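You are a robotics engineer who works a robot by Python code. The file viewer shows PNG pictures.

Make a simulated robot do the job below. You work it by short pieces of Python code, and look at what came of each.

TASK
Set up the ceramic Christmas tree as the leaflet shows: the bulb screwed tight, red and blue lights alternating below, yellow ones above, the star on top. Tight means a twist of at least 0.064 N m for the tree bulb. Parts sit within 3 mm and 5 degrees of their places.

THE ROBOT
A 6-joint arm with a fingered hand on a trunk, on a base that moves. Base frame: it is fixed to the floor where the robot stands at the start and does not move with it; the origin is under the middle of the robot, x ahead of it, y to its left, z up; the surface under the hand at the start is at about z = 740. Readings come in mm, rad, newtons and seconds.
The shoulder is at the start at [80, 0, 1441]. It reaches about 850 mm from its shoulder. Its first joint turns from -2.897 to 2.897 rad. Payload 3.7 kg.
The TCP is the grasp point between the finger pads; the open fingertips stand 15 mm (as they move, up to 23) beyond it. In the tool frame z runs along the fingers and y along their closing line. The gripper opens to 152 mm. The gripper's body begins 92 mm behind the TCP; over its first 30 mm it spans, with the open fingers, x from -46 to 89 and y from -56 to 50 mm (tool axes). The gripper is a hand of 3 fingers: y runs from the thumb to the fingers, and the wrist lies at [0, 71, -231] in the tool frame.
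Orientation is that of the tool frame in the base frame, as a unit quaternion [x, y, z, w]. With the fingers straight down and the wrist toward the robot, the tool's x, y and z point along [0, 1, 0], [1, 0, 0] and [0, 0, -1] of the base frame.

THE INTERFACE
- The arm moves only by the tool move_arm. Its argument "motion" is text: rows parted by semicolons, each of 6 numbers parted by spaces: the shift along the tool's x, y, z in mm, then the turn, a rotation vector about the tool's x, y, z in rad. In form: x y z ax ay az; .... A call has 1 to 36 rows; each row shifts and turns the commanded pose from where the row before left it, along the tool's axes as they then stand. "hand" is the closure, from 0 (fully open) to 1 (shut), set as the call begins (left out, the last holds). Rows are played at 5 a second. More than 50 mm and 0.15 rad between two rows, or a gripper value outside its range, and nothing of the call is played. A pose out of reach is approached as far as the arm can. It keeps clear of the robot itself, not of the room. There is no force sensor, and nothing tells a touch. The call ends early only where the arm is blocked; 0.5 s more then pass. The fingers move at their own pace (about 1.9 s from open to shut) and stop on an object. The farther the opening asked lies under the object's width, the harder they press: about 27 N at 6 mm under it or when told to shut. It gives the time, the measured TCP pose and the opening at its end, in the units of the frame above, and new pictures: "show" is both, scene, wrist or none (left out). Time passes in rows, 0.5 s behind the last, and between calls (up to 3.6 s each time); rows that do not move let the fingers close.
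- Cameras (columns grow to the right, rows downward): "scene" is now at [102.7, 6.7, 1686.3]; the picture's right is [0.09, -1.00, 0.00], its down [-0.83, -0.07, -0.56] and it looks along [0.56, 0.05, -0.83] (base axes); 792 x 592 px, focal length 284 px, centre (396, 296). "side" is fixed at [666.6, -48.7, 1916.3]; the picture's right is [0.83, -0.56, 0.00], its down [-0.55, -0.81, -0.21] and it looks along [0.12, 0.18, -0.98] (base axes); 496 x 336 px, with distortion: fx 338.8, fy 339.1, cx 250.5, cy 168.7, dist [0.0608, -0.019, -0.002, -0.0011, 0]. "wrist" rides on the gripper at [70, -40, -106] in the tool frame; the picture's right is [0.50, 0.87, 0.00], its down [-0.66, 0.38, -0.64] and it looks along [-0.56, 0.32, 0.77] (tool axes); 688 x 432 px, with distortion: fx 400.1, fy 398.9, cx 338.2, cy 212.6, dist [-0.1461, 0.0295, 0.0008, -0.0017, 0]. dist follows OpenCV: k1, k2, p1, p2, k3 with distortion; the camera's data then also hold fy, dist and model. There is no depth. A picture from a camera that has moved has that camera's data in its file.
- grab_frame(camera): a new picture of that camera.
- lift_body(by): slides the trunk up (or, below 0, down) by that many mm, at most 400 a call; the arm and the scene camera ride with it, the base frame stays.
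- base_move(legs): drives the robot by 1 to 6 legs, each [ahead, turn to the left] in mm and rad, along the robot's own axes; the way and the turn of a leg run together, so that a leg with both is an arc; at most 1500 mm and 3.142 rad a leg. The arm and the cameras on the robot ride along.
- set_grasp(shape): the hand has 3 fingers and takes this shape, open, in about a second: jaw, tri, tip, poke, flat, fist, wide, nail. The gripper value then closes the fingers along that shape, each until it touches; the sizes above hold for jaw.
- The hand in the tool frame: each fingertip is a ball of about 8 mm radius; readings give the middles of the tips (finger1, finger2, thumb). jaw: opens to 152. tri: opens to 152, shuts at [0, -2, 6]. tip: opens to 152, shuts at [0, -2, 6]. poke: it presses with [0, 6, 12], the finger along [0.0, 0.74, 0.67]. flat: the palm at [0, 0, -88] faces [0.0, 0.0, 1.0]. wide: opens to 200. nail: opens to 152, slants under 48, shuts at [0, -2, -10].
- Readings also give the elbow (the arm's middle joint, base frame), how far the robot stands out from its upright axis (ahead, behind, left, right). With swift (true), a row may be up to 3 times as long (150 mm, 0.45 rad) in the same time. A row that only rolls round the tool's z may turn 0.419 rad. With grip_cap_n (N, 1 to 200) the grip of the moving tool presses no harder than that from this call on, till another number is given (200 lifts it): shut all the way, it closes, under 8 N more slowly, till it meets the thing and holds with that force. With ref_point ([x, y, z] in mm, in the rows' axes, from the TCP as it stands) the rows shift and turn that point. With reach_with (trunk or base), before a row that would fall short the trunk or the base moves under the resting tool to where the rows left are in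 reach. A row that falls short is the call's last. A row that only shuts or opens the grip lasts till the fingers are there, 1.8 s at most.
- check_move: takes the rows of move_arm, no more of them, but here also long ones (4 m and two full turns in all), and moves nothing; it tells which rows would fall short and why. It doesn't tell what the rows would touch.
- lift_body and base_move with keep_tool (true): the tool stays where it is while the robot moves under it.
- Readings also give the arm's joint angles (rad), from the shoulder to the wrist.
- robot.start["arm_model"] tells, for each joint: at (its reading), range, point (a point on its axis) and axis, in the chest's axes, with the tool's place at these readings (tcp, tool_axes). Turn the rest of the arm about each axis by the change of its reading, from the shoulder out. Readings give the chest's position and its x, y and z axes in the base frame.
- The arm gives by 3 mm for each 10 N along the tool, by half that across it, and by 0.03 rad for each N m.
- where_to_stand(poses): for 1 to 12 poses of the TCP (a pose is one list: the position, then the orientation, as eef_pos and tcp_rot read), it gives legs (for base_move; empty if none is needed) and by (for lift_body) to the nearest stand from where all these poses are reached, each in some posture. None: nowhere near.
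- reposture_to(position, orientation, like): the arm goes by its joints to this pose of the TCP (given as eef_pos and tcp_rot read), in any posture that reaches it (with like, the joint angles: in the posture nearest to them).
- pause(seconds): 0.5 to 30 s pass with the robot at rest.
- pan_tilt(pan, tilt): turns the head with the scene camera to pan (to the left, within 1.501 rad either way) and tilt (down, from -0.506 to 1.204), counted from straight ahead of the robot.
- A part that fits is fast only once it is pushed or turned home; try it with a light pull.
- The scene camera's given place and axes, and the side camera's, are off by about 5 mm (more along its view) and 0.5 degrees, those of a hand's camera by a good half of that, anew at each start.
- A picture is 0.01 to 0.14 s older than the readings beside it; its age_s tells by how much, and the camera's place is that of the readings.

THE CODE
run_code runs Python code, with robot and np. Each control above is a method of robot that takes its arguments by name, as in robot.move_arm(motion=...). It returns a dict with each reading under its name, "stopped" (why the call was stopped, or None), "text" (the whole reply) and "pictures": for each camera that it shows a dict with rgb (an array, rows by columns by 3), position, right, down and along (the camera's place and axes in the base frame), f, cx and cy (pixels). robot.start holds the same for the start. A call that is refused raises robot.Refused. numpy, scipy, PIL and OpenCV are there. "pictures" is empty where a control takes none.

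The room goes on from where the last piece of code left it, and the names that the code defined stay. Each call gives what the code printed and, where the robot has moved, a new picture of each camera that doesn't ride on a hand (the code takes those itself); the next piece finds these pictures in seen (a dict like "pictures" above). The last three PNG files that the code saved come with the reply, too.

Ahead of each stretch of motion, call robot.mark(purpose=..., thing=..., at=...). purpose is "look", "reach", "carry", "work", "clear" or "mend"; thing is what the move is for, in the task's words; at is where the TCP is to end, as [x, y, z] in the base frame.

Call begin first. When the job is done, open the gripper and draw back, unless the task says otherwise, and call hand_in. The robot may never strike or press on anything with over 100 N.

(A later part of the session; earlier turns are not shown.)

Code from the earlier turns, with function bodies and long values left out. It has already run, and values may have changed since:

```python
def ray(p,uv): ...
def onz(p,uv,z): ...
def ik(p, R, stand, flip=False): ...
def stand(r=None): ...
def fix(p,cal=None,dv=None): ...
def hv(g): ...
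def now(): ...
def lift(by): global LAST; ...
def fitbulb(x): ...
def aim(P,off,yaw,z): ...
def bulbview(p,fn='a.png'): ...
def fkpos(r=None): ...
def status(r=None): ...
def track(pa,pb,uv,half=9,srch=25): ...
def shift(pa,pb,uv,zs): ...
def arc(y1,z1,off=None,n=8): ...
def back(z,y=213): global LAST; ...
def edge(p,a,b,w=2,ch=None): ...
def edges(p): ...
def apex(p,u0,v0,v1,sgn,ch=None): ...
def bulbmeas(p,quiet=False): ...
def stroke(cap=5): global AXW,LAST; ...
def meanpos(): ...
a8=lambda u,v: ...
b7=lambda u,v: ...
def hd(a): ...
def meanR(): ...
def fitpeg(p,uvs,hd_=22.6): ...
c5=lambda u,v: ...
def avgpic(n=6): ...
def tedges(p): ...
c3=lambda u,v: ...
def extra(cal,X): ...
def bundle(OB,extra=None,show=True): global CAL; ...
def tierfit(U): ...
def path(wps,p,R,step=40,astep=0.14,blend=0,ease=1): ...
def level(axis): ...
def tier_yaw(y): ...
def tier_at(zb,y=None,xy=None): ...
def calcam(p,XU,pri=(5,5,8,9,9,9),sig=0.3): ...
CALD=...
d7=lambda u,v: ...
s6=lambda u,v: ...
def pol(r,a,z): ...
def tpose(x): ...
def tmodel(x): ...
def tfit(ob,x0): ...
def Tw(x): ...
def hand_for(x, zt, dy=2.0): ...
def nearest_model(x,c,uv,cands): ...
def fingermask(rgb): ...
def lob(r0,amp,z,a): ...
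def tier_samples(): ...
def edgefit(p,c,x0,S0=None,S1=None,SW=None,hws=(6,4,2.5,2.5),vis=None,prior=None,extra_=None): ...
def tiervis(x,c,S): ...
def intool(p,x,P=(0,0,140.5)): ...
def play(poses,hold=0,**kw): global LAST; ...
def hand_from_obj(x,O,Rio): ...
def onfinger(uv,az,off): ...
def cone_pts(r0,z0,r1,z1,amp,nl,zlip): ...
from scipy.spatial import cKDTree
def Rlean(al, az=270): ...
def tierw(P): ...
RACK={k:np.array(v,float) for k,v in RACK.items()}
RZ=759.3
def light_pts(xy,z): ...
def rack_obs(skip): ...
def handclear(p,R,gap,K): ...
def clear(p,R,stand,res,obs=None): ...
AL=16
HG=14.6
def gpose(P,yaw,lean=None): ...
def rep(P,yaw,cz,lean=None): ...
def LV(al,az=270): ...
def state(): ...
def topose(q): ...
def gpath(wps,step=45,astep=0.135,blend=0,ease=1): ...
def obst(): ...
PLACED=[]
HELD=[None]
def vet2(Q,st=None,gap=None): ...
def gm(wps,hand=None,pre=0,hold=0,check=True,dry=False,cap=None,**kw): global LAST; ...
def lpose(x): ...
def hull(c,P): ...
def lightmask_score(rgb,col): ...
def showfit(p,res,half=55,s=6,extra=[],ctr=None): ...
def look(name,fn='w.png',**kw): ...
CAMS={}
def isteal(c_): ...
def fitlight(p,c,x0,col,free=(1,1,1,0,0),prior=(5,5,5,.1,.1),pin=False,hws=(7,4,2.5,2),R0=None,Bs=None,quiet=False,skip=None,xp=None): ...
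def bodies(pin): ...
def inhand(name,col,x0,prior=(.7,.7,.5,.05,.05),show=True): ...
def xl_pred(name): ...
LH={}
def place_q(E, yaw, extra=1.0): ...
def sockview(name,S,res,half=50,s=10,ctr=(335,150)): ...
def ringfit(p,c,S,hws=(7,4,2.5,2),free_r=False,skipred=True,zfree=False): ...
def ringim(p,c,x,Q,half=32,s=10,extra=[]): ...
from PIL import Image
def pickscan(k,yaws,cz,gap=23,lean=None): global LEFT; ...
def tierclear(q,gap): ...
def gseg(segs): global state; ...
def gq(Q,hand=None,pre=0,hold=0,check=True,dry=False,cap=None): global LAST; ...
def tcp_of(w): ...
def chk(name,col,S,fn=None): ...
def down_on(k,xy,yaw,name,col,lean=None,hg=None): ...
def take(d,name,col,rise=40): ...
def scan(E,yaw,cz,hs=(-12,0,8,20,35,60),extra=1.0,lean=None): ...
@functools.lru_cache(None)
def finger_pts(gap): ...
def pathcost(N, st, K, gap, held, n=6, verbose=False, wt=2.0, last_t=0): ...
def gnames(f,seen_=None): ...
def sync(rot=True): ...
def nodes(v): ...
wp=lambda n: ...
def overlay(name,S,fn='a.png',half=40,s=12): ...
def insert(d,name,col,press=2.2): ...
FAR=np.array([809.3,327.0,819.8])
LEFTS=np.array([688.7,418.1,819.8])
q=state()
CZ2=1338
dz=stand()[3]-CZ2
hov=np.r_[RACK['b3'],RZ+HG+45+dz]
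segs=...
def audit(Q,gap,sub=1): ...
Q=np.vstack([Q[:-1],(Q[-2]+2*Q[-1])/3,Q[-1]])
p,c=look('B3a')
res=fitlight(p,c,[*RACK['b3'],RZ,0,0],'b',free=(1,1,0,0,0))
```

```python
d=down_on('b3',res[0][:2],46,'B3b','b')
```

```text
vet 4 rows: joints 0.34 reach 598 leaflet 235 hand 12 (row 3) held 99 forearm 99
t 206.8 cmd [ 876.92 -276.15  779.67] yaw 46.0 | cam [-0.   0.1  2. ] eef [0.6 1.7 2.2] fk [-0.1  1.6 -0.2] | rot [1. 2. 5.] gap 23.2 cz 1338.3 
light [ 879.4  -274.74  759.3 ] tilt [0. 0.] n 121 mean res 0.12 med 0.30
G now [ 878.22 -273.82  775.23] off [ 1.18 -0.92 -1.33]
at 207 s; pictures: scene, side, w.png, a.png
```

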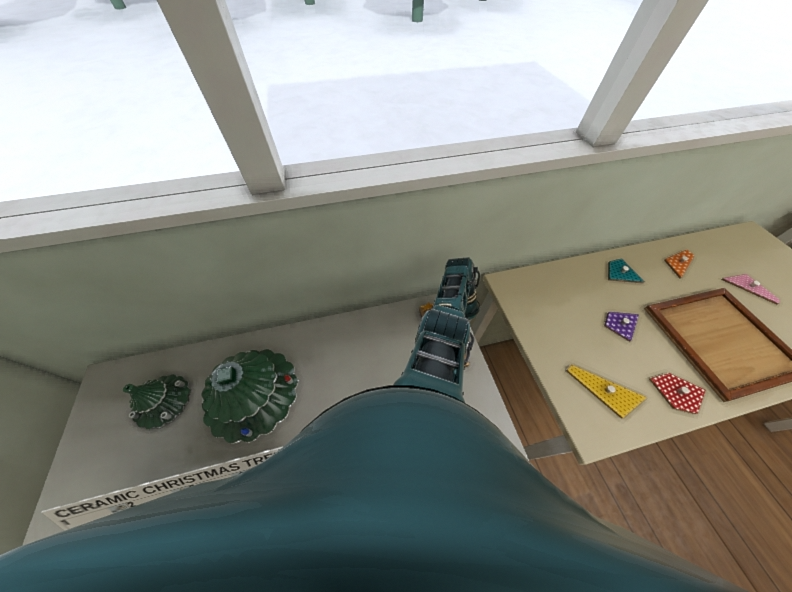

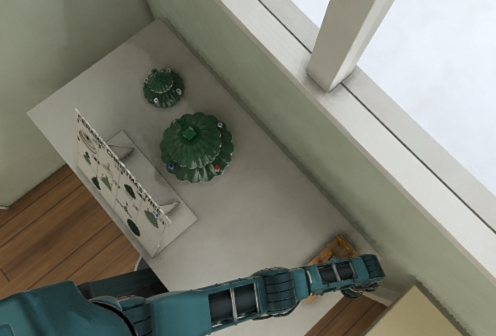

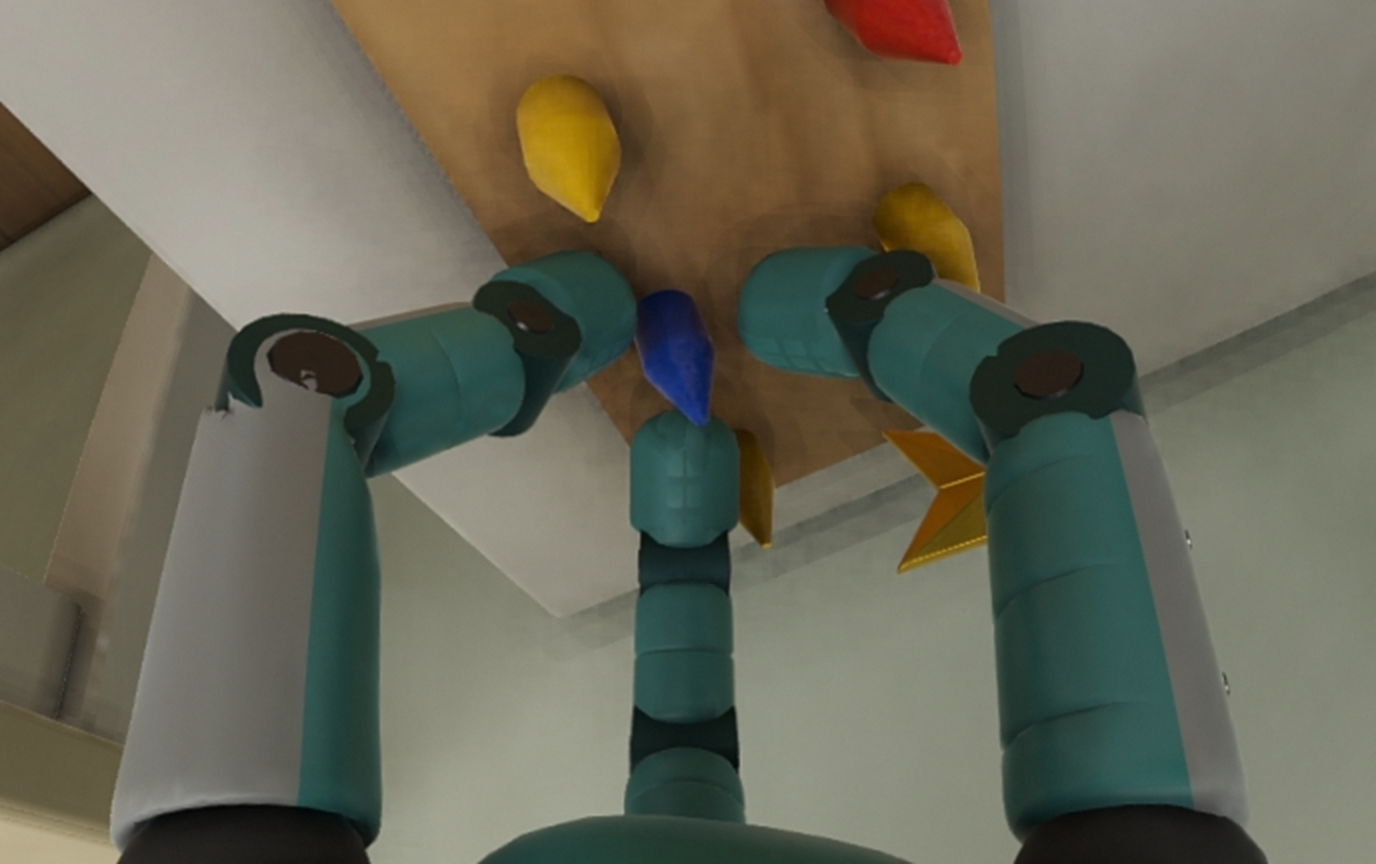

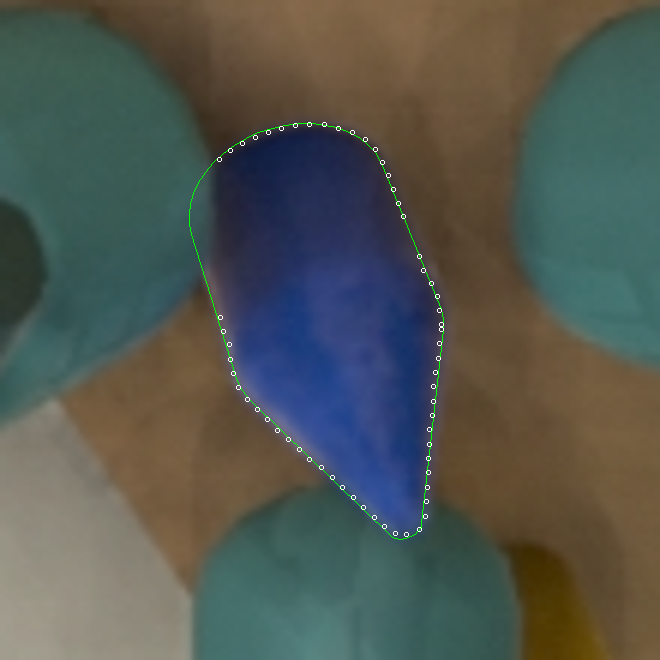

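```python
LH['O']=np.array([-0.3,-2.6,20.3]);LH['A']=np.array([0,0.245,-0.9695])
r=take(d*[1,1,.7],'B3c','b',rise=48)
cS=fix(seen['scene']) if False else seen['scene']
for uv in [(88,363),(250,332),(420,298)]: print('table far edge',onz(cS,uv,740))
for nm_,uvs_ in [('R0e',[(2,251),(80,261)]),('B3a',[(525,155),(680,86)])]:
    for uv in uvs_: print(nm_,onz(CAMS[nm_][0],uv,740))
```

```text
vet 1 rows: joints 0.53 reach 599 leaflet 247 hand 11 (row 0) held 99 forearm 99
t 208.2 cmd [ 878.26 -275.95  780.07] yaw 46.0 | cam [ 0.4 -0.5  0. ] eef [ 0.1 -0.7 -1.9] fk [-0.3 -0.5 -2.3] | rot [3. 2. 5.] gap 8.9 cz 1338.2 
vet 6 rows: joints 0.30 reach 596 leaflet 234 hand 17 (row 0) held 99 forearm 99
t 209.9 cmd [ 878.36 -276.49  826.67] yaw 46.0 | cam [-0.2 -0.8  1. ] eef [-0.2  0.3 -0.5] fk [ 0.7 -0.3 -0.8] | rot [2. 0. 5.] gap 7.8 cz 1338.2 
light [ 880.83 -274.11  805.03] tilt [-0.13 -1.14] n 75 mean res 0.02 med 0.15
in tool: base [ 0.08 -2.57 21.7 ] axis [ 0.02  0.27 -0.96] pin end [-0.14 -5.76 33.26] lean 15.4
table far edge [873.28 858.15 740.  ]
table far edge [924.3  379.04 740.  ]
table far edge [ 991.99 -199.59  740.  ]
R0e [960.99  95.68 740.  ]
R0e [948.08 151.41 740.  ]
B3a [ 986.93 -145.23  740.  ]
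B3a [969.79 -13.71 740.  ]
at 210 s; pictures: scene, side, w.png, a.png
```

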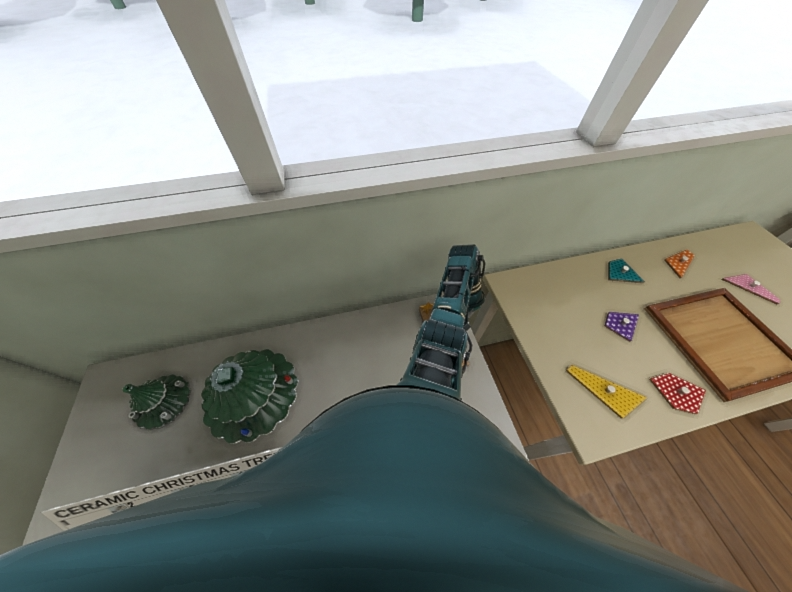

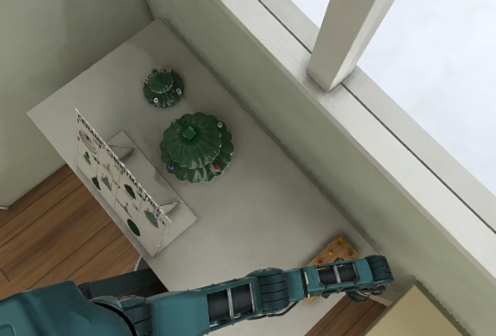

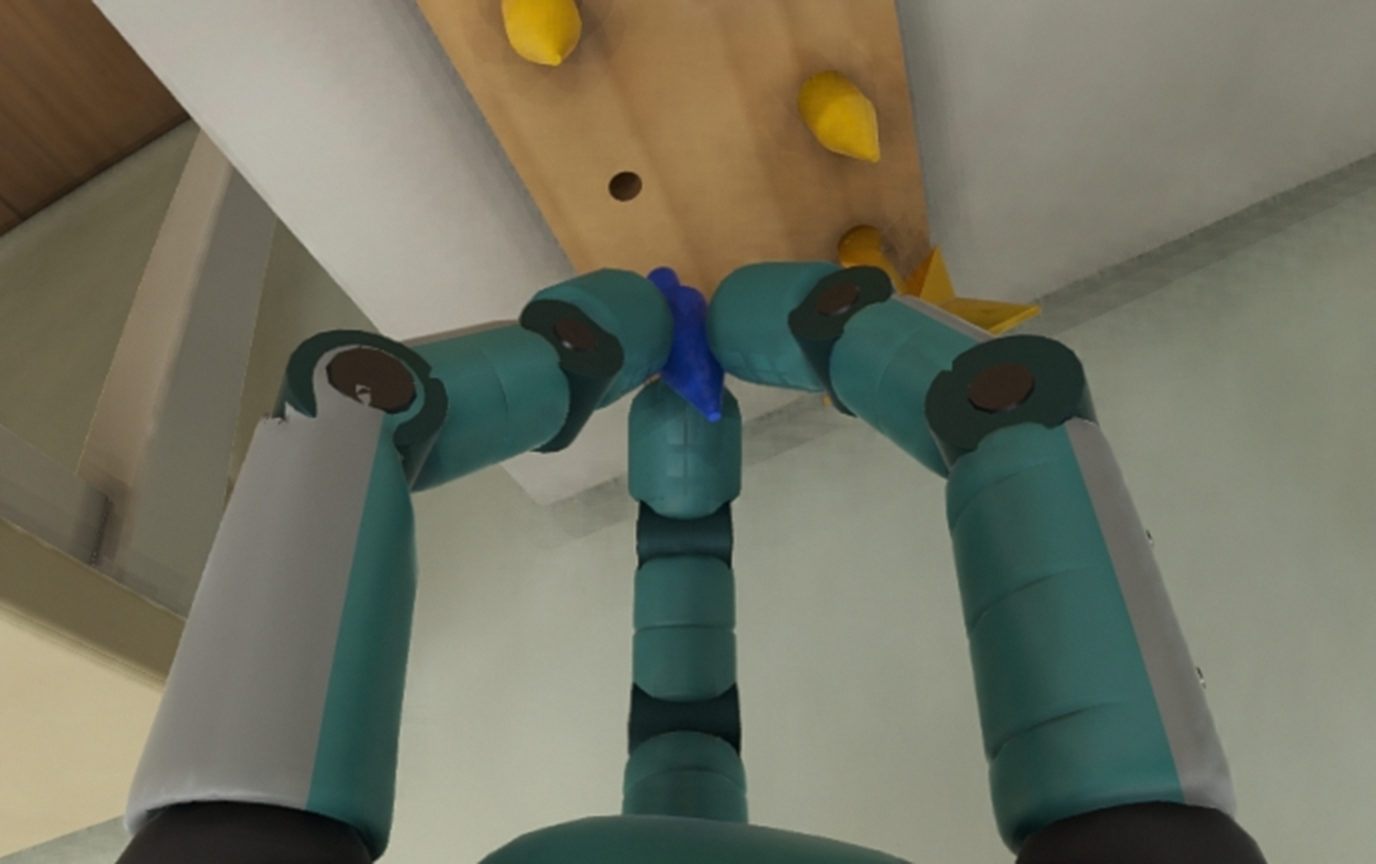

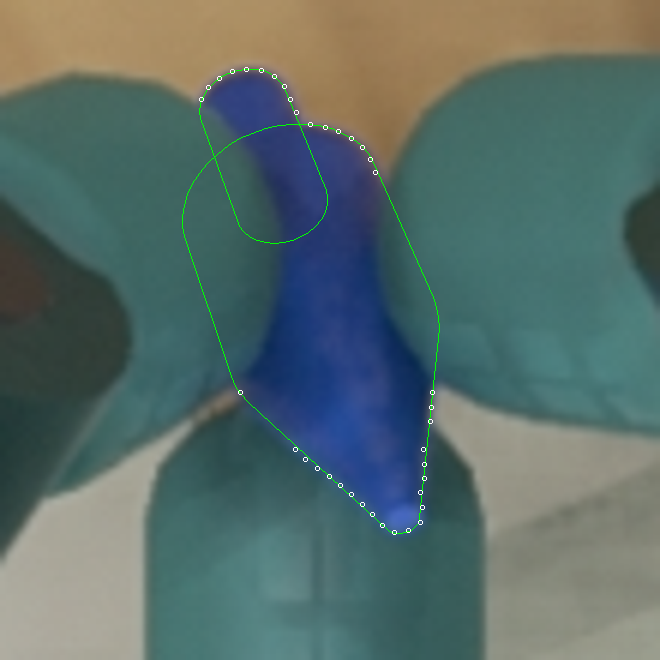

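```python
p,c=look('B3d');r=inhand('B3d','b',xl_pred('B3d'),prior=(1,1,1,.06,.06))
sc=robot.grab_frame(camera='scene')['pictures']['scene'];sd=robot.grab_frame(camera='side')['pictures']['side']
Image.fromarray(sc['rgb'][150:400,100:400]).resize((1200,1000),Image.LANCZOS).save('a.png')
Image.fromarray(sd['rgb'][0:250,150:450]).resize((1200,1000),Image.LANCZOS).save('b.png')
```

```text
light [ 881.06 -274.08  804.78] tilt [-0.12 -1.  ] n 75 mean res 0.01 med 0.12
in tool: base [-0.07 -2.47 21.99] axis [ 0.02  0.27 -0.96] pin end [-0.26 -5.68 33.55] lean 15.5
at 210 s; pictures: w.png, a.png, b.png
```

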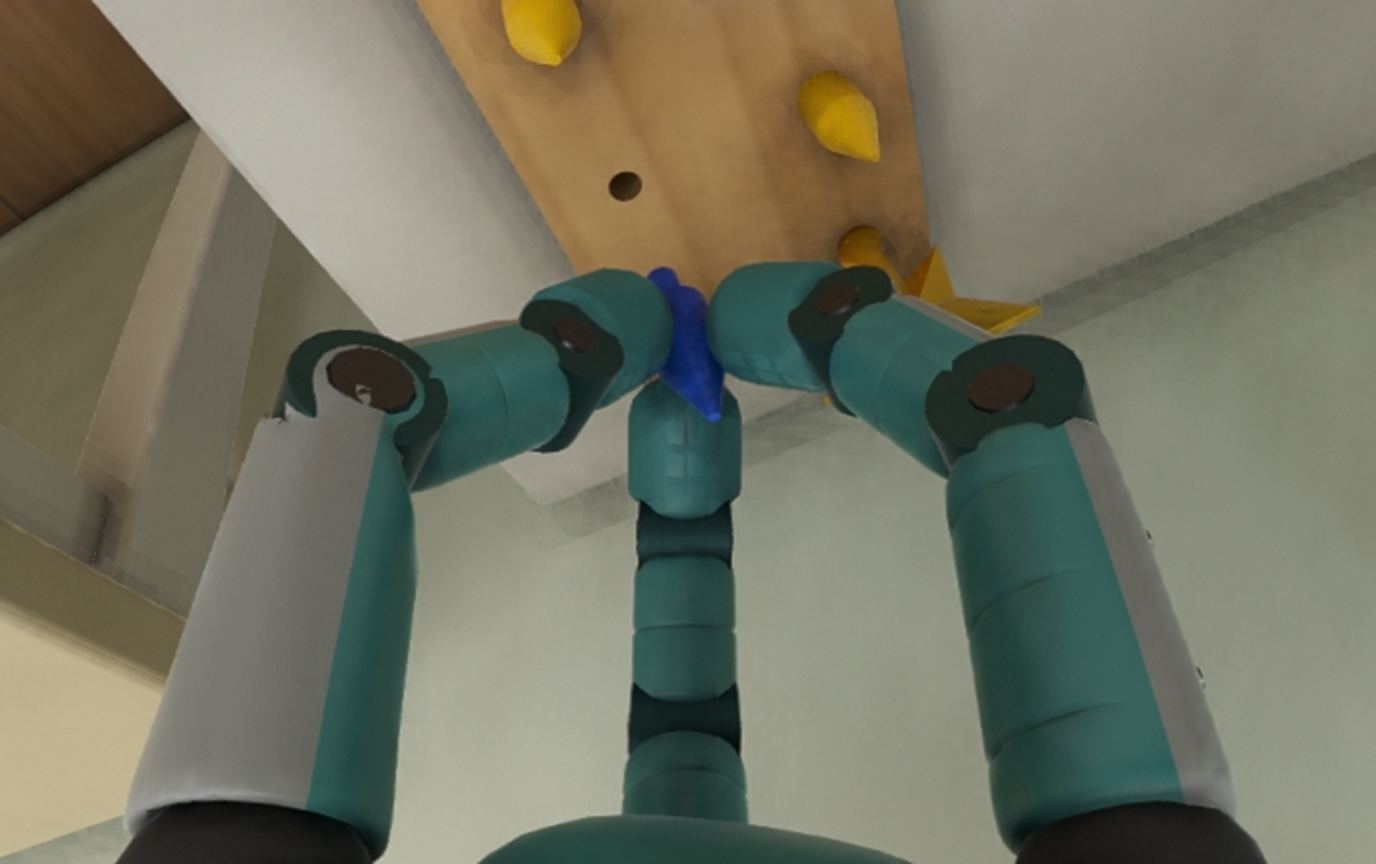

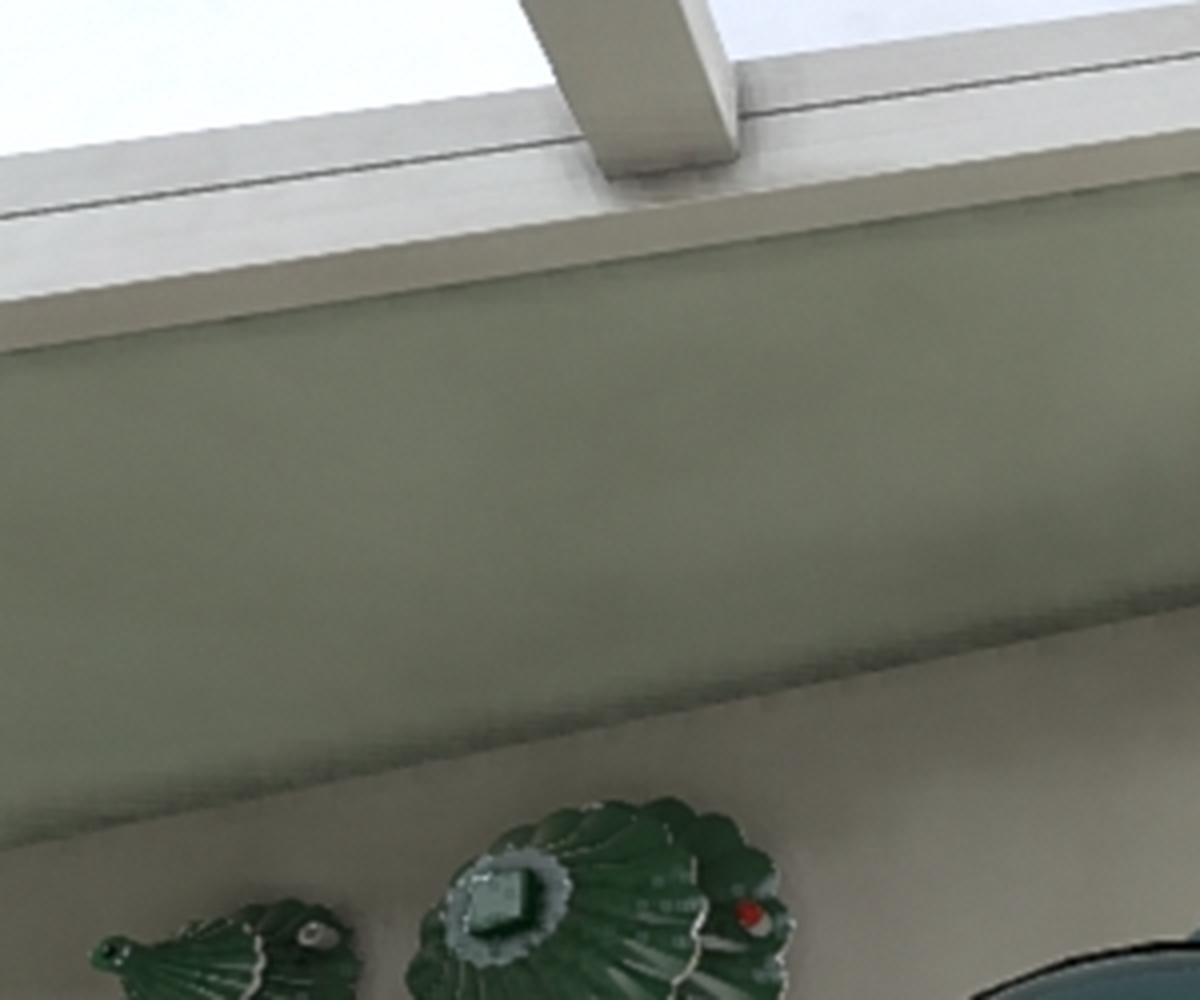

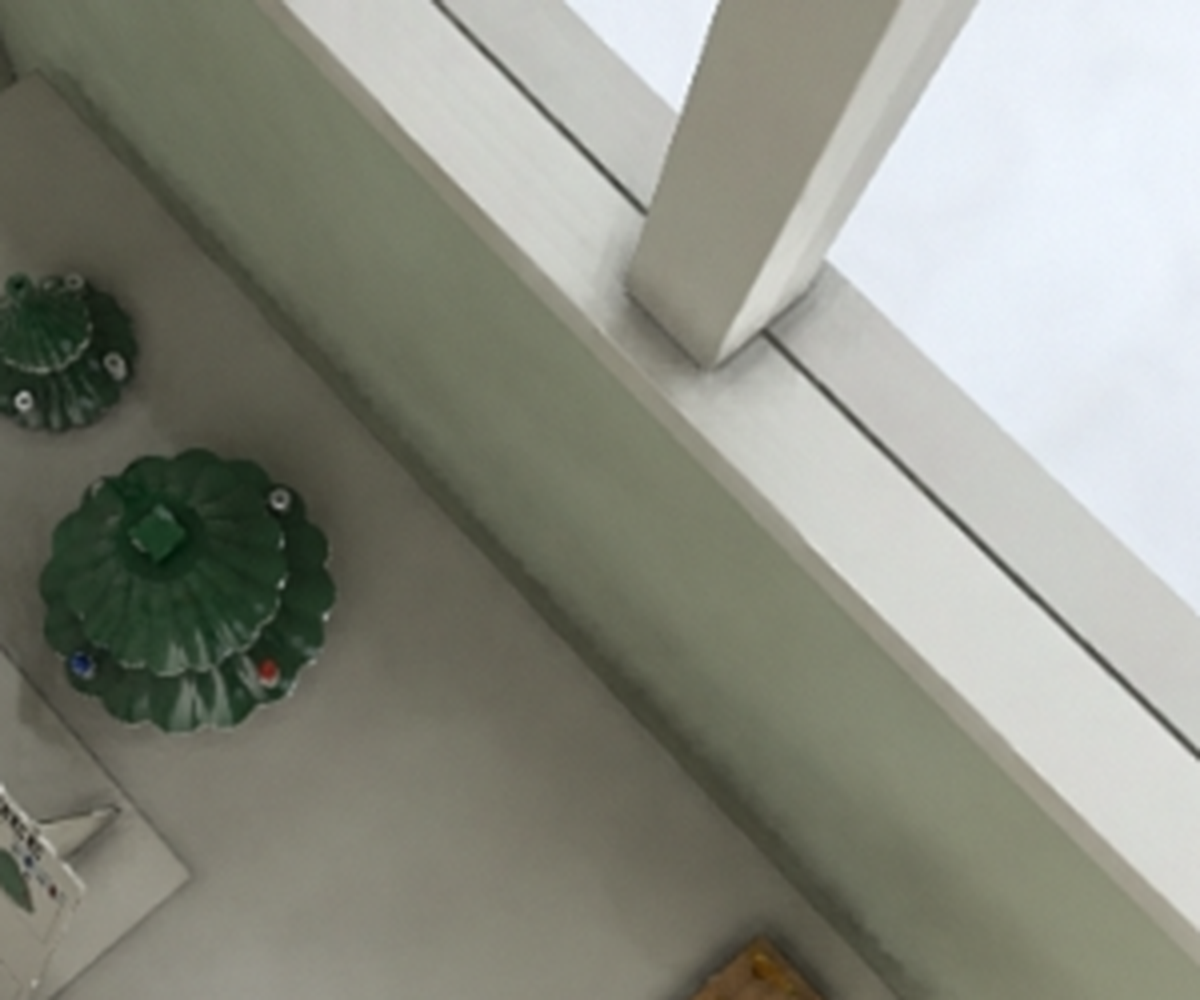

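```python
cD=fix(sd,CALD)
def plane(c,uvs): 
    a,b=[np.ravel(ray(c,u)) for u in uvs];n=np.cross(a,b);n/=np.linalg.norm(n);return n,n@c['position']
f4=lambda u,v,o:(o[0]+(u+.5)/4-.5,o[1]+(v+.5)/4-.5)
for nm_,A_,B_ in [('top',[(0,301),(1200,128)],[(287,0),(1200,932)]),('bottom',[(0,353),(1200,174)],[(255,0),(1200,968)])]:
    n1,d1=plane(sc,[f4(*u,(100,150)) for u in A_]);n2,d2=plane(cD,[f4(*u,(150,0)) for u in B_])
    for yy in (-250,327): print(nm_,np.linalg.solve(np.array([n1,n2,[0,1,0]]),[d1,d2,yy]))
```

```text
Traceback (most recent call last):
  File "code107", line 7, in <module>
    n1,d1=plane(sc,[f4(*u,(100,150)) for u in A_]);n2,d2=plane(cD,[f4(*u,(150,0)) for u in B_])
          ~~~~~^^^^^^^^^^^^^^^^^^^^^^^^^^^^^^^^^^^
  File "code107", line 4, in plane
    a,b=[np.ravel(ray(c,u)) for u in uvs];n=np.cross(a,b);n/=np.linalg.norm(n);return n,n@c['position']
                                            ~~~~~~~~^^^^^
ValueError: incompatible dimensions for cross product
(dimension must be 2 or 3)
at 210 s; pictures: none, as the robot has not moved
```

```python
def plane(c,uvs): 
    a,b=[onz(c,u,0)-c['position'] for u in uvs];n=np.cross(a,b);n/=np.linalg.norm(n);return n,n@c['position']
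for nm_,A_,B_ in [('top',[(0,301),(1200,128)],[(287,0),(1200,932)]),('bottom',[(0,353),(1200,174)],[(255,0),(1200,968)])]:
    n1,d1=plane(sc,[f4(*u,(100,150)) for u in A_]);n2,d2=plane(cD,[f4(*u,(150,0)) for u in B_])
    for yy in (-250,327): print(nm_,np.linalg.solve(np.array([n1,n2,[0,1,0]]),[d1,d2,yy]))
```

```text
top [1019.05 -250.   1202.63]
top [ 945.61  327.   1206.78]
bottom [1018.13 -250.   1173.52]
bottom [ 943.56  327.   1179.06]
at 210 s; pictures: none, as the robot has not moved
```

```python
def wallclear(q,gap=20):
    p_,R_=topose(q);F_=finger_pts(gap);X_=F_[:,:3]@R_.T+p_;return ((985-X_[:,0]-.125*X_[:,1])/1.008-F_[:,3]).min()
r=inhand('B3c','b',xl_pred('B3c'),prior=(.5,.5,.3,.06,.06))
sync();q=state();w=place_q(FAR+[0,0,9],187.85,0.5)
def carry_q(segs):
    Q=gseg(segs);return np.vstack([(state()*2+Q[0])/3,Q])
Q=carry_q([([([850,-225,858],58,LV(16)),([850,120,872],150,LV(15)),([838,270,876],183,w[2]),(w[0]+[7,-3,17],187.85,w[2])],dict(blend=50,step=40,ease=0)),([w],dict(step=9,ease=0))])
audit(Q,10);print('wall',min(wallclear(x) for x in Q));ok=gq(Q,dry=True)
```

```text
light [ 881.1  -274.08  804.74] tilt [-0.11 -0.98] n 76 mean res 0.01 med 0.11
in tool: base [-0.1  -2.46 22.03] axis [ 0.02  0.27 -0.96] pin end [-0.28 -5.66 33.6 ] lean 15.5
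[ 874. -266.  828.   48.] lean 16 j 0.25 d 565 leaf 224 tier 436.5 placed 441.4
[ 863. -248.  841.   53.] lean 16 j 0.17 d 543 leaf 207 tier 419.9 placed 423.4
[ 854. -218.  854.   60.] lean 16 j 0.11 d 518 leaf 188 tier 395.3 placed 397.1
[ 850. -189.  859.   68.] lean 16 j 0.09 d 505 leaf 173 tier 372.5 placed 373.3
[ 850. -162.  861.   75.] lean 16 j 0.10 d 497 leaf 160 tier 350.4 placed 350.8
[ 850. -134.  862.   82.] lean 16 j 0.11 d 491 leaf 148 tier 327.7 placed 329.0
[ 850. -106.  863.   90.] lean 16 j 0.13 d 486 leaf 136 tier 305.2 placed 307.0
[850. -78. 864.  97.] lean 16 j 0.14 d 483 leaf 125 tier 283.3 placed 284.5
[850. -51. 865. 104.] lean 15 j 0.16 d 481 leaf 115 tier 261.0 placed 262.3
[850. -23. 866. 112.] lean 15 j 0.19 d 481 leaf 105 tier 237.2 placed 240.8
[850.   5. 867. 119.] lean 15 j 0.21 d 483 leaf 96 tier 212.3 placed 219.5
[850.  32. 868. 127.] lean 15 j 0.24 d 486 leaf 87 tier 188.4 placed 198.2
[850.  60. 870. 134.] lean 15 j 0.27 d 490 leaf 79 tier 165.9 placed 177.4
[850.  88. 871. 141.] lean 15 j 0.31 d 496 leaf 72 tier 144.9 placed 157.7
[849. 118. 872. 149.] lean 15 j 0.34 d 504 leaf 66 tier 125.2 placed 139.9
[848. 149. 873. 156.] lean 15 j 0.38 d 514 leaf 62 tier 102.7 placed 124.9
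[845. 182. 874. 164.] lean 15 j 0.43 d 526 leaf 61 tier 78.0 placed 112.8
[842. 216. 875. 171.] lean 16 j 0.49 d 540 leaf 65 tier 58.6 placed 107.2
[839. 251. 875. 178.] lean 16 j 0.51 d 556 leaf 76 tier 39.8 placed 109.6
[831. 288. 875. 184.] lean 16 j 0.49 d 573 leaf 92 tier 25.0 placed 116.7
[818. 324. 874. 188.] lean 16 j 0.52 d 587 leaf 110 tier 12.7 placed 127.5
[816. 325. 868. 188.] lean 16 j 0.53 d 588 leaf 109 tier 8.7 placed 124.8
[814. 326. 863. 188.] lean 16 j 0.54 d 589 leaf 108 tier 6.1 placed 122.0
[811. 327. 857. 188.] lean 16 j 0.55 d 591 leaf 107 tier 4.4 placed 119.2
wall 26.314539123676838
vet 24 rows: joints 0.09 reach 591 leaflet 61 hand 4 (row 23) held 9 forearm 99
at 210 s; pictures: none, as the robot has not moved
```

```python
Q=carry_q([([([850,-225,858],58,LV(16)),([845,120,872],150,LV(15)),([832,270,877],183,w[2]),(w[0]+[5,-3,17],187.85,w[2])],dict(blend=50,step=40,ease=0)),([w],dict(step=9,ease=0))])
robot.mark(purpose='carry',thing='blue light',at=tcp_of(w));gq(Q)
p,c=look('B3e')
x,Qr=ringfit(p,c,FAR);d=overlay('B3e',x[:3])
```

```text
vet 23 rows: joints 0.09 reach 591 leaflet 57 hand 4 (row 22) held 9 forearm 99
t 215.0 cmd [813.04 327.77 862.66] yaw 187.8 | cam [2.1 0.1 1.3] eef [ 2.4 -0.4 -0.1] fk [ 2.2  1.2 -0.9] | rot [ 0.  3. -1.] gap 7.9 cz 1338.2 
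ring [809.2  328.26 819.8    8.     3.8 ] n [np.int64(38), np.int64(47), np.int64(20)] med res 0.31
pin end [811.39 327.33 828.91] to socket [-2.19  0.93 -9.11] tilt [-0.06  0.68]
at 215 s; pictures: scene, side, w.png, a.png
```

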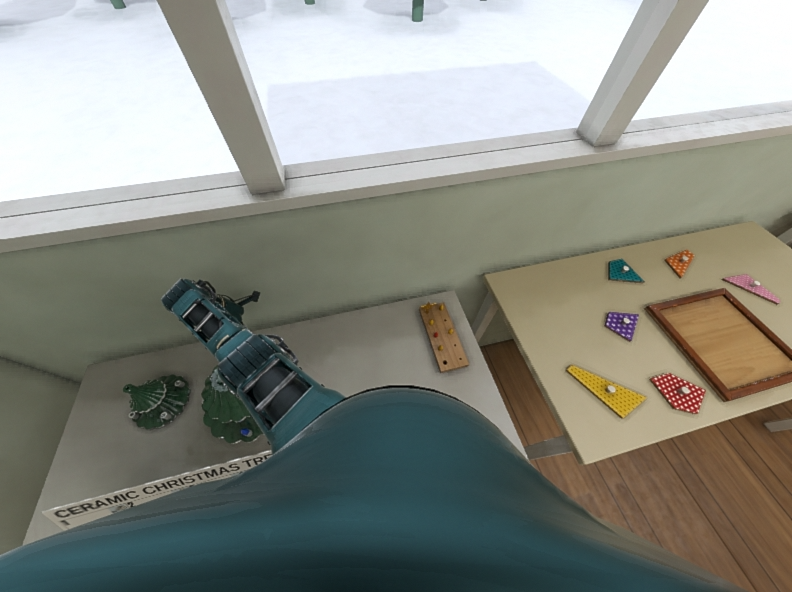

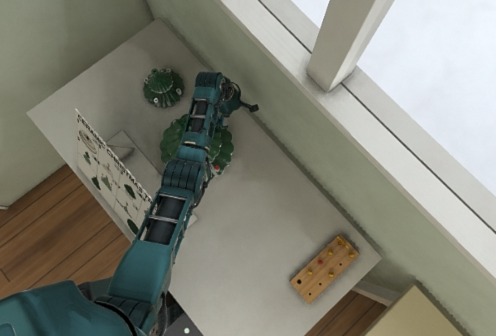

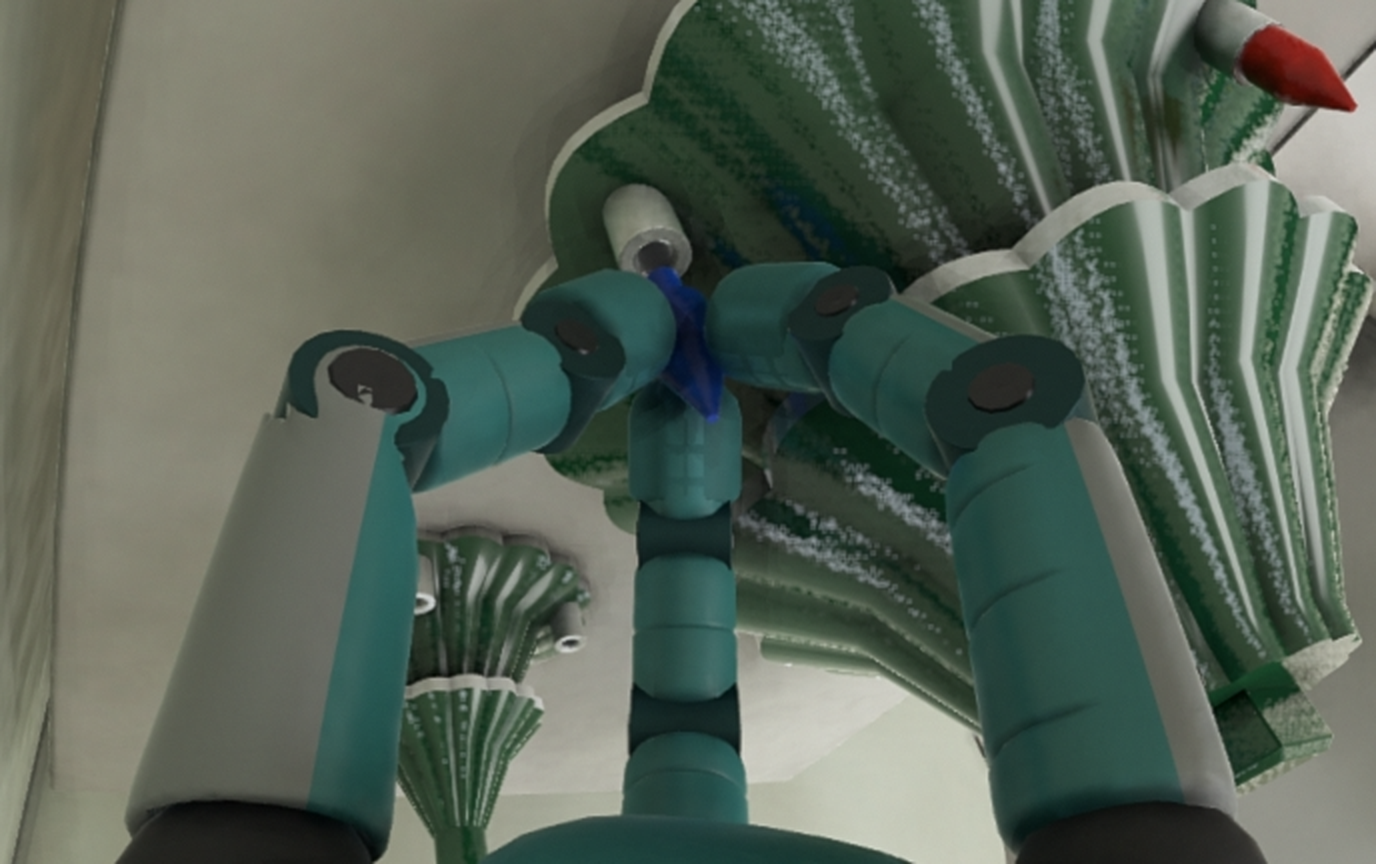

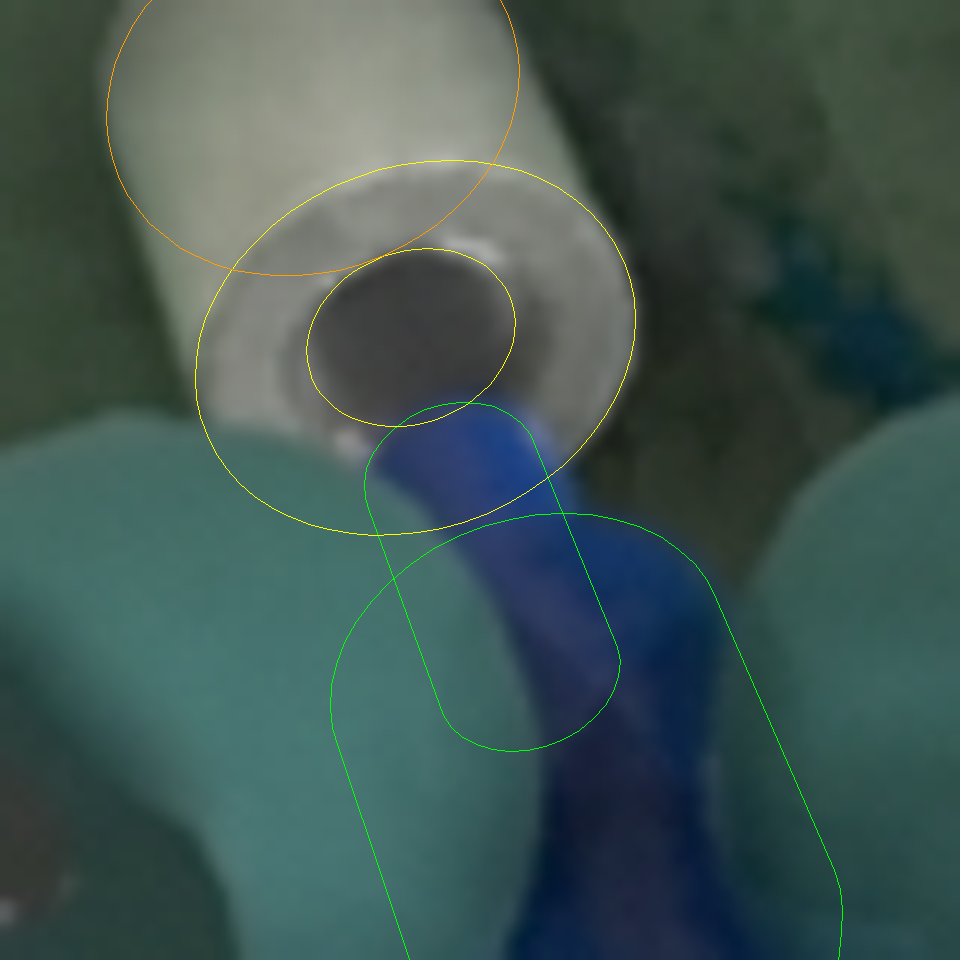

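```python
def mouth(d,name,S,col,h=2.5):
    sync(False);q=state();w=(q[:3]+d+[0,0,h],q[3],q[4:])
    robot.mark(purpose='carry',thing={'r':'red','b':'blue','y':'yellow'}[col]+' light',at=tcp_of(w));gm([w],step=4,check=False,ease=0)
    p,c=look(name);x,Qr=ringfit(p,c,np.array(S));return overlay(name,x[:3],'b.png'),x[:3]
d,Sx=mouth(d,'B3f',x[:3],'b')
if np.hypot(*d[:2])<1.3: insert(d*[.7,.7,1],'B3g','b')
```

```text
vet 2 rows: joints 0.55 reach 594 leaflet 110 hand 5 (row 1) held 5 forearm 99
t 215.9 cmd [813.05 329.02 856.14] yaw 187.8 | cam [-0.9  0.7  0.9] eef [-0.8  1.2 -1.2] fk [ 0.3  1.5 -0.8] | rot [ 1.  2. -1.] gap 7.8 cz 1338.2 
ring [809.17 327.57 819.8    8.     3.8 ] n [np.int64(34), np.int64(45), np.int64(17)] med res 0.37
pin end [808.83 329.38 821.9 ] to socket [ 0.34 -1.81 -2.1 ] tilt [-0.02  0.59]
at 216 s; pictures: scene, side, w.png, b.png
```

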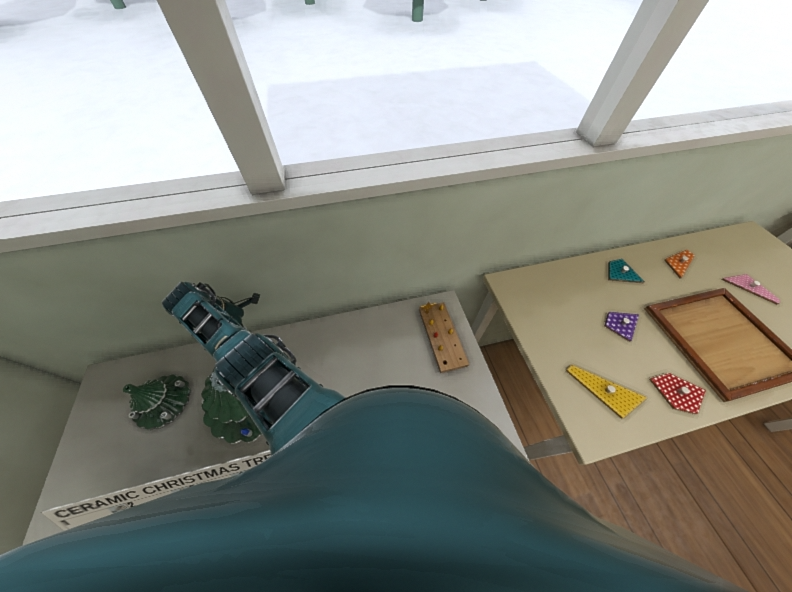

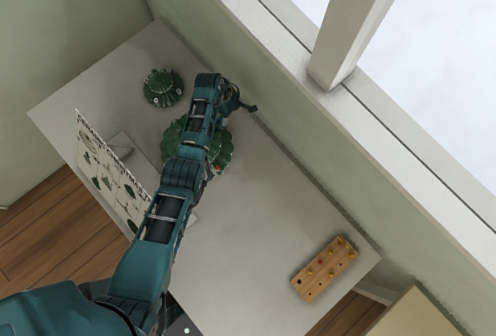

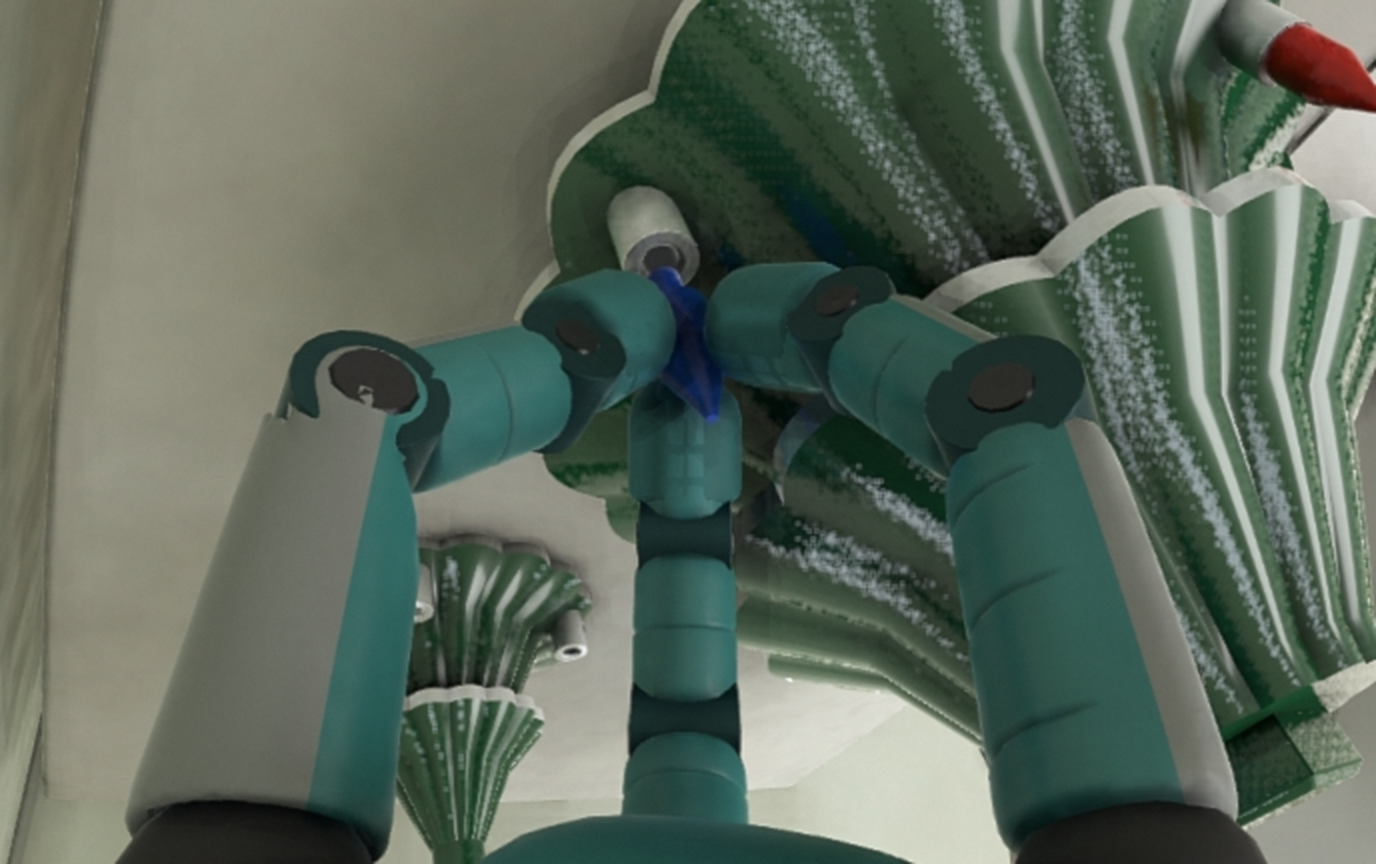

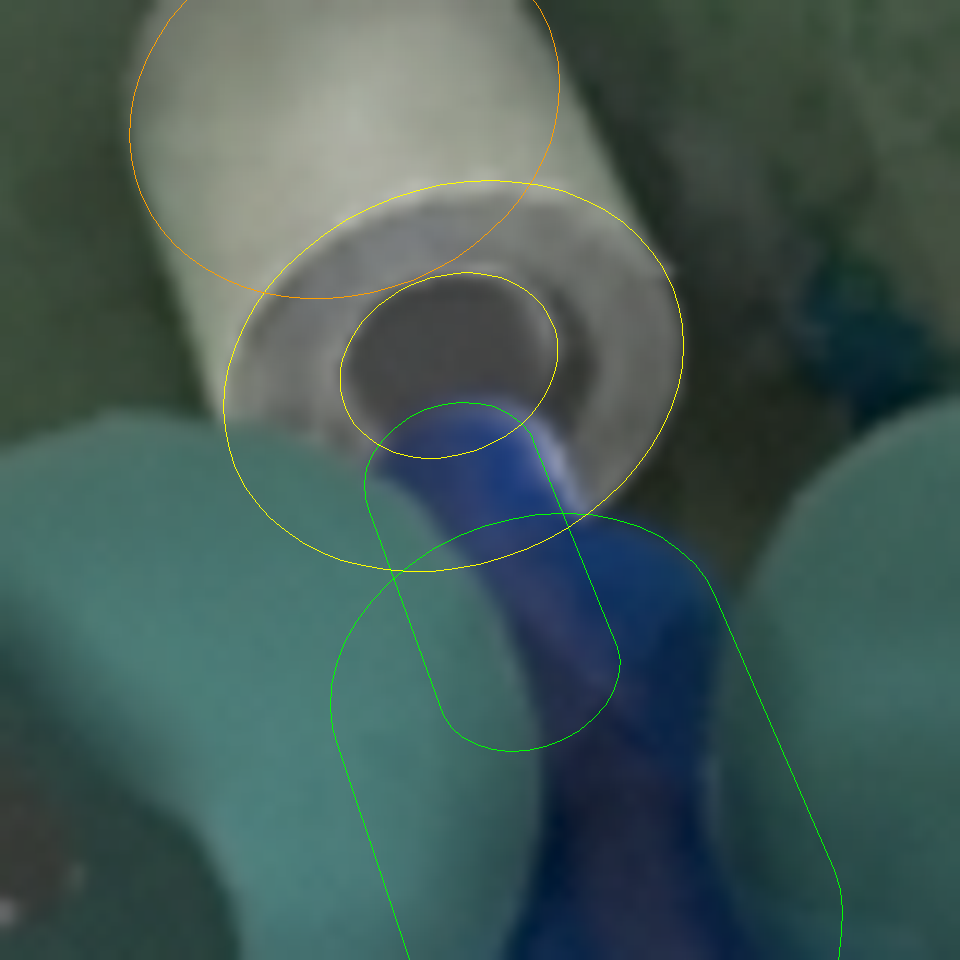

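```python
insert(np.array([0.4,-1.4,-2.4]),'B3g','b')
```

```text
vet 5 rows: joints 0.49 reach 601 leaflet 110 hand 2 (row 4) held 2 forearm 99
t 217.4 cmd [813.03 328.72 839.15] yaw 187.8 | cam [ 0.5 -1.5  1.4] eef [ 1.  -0.2  1. ] fk [-0.1 -0.1 -0.4] | rot [ 1.  2. -1.] gap 7.6 cz 1338.3 
moved -15.9 of -14.4
at 217 s; pictures: scene, side, w.png, a.png
```

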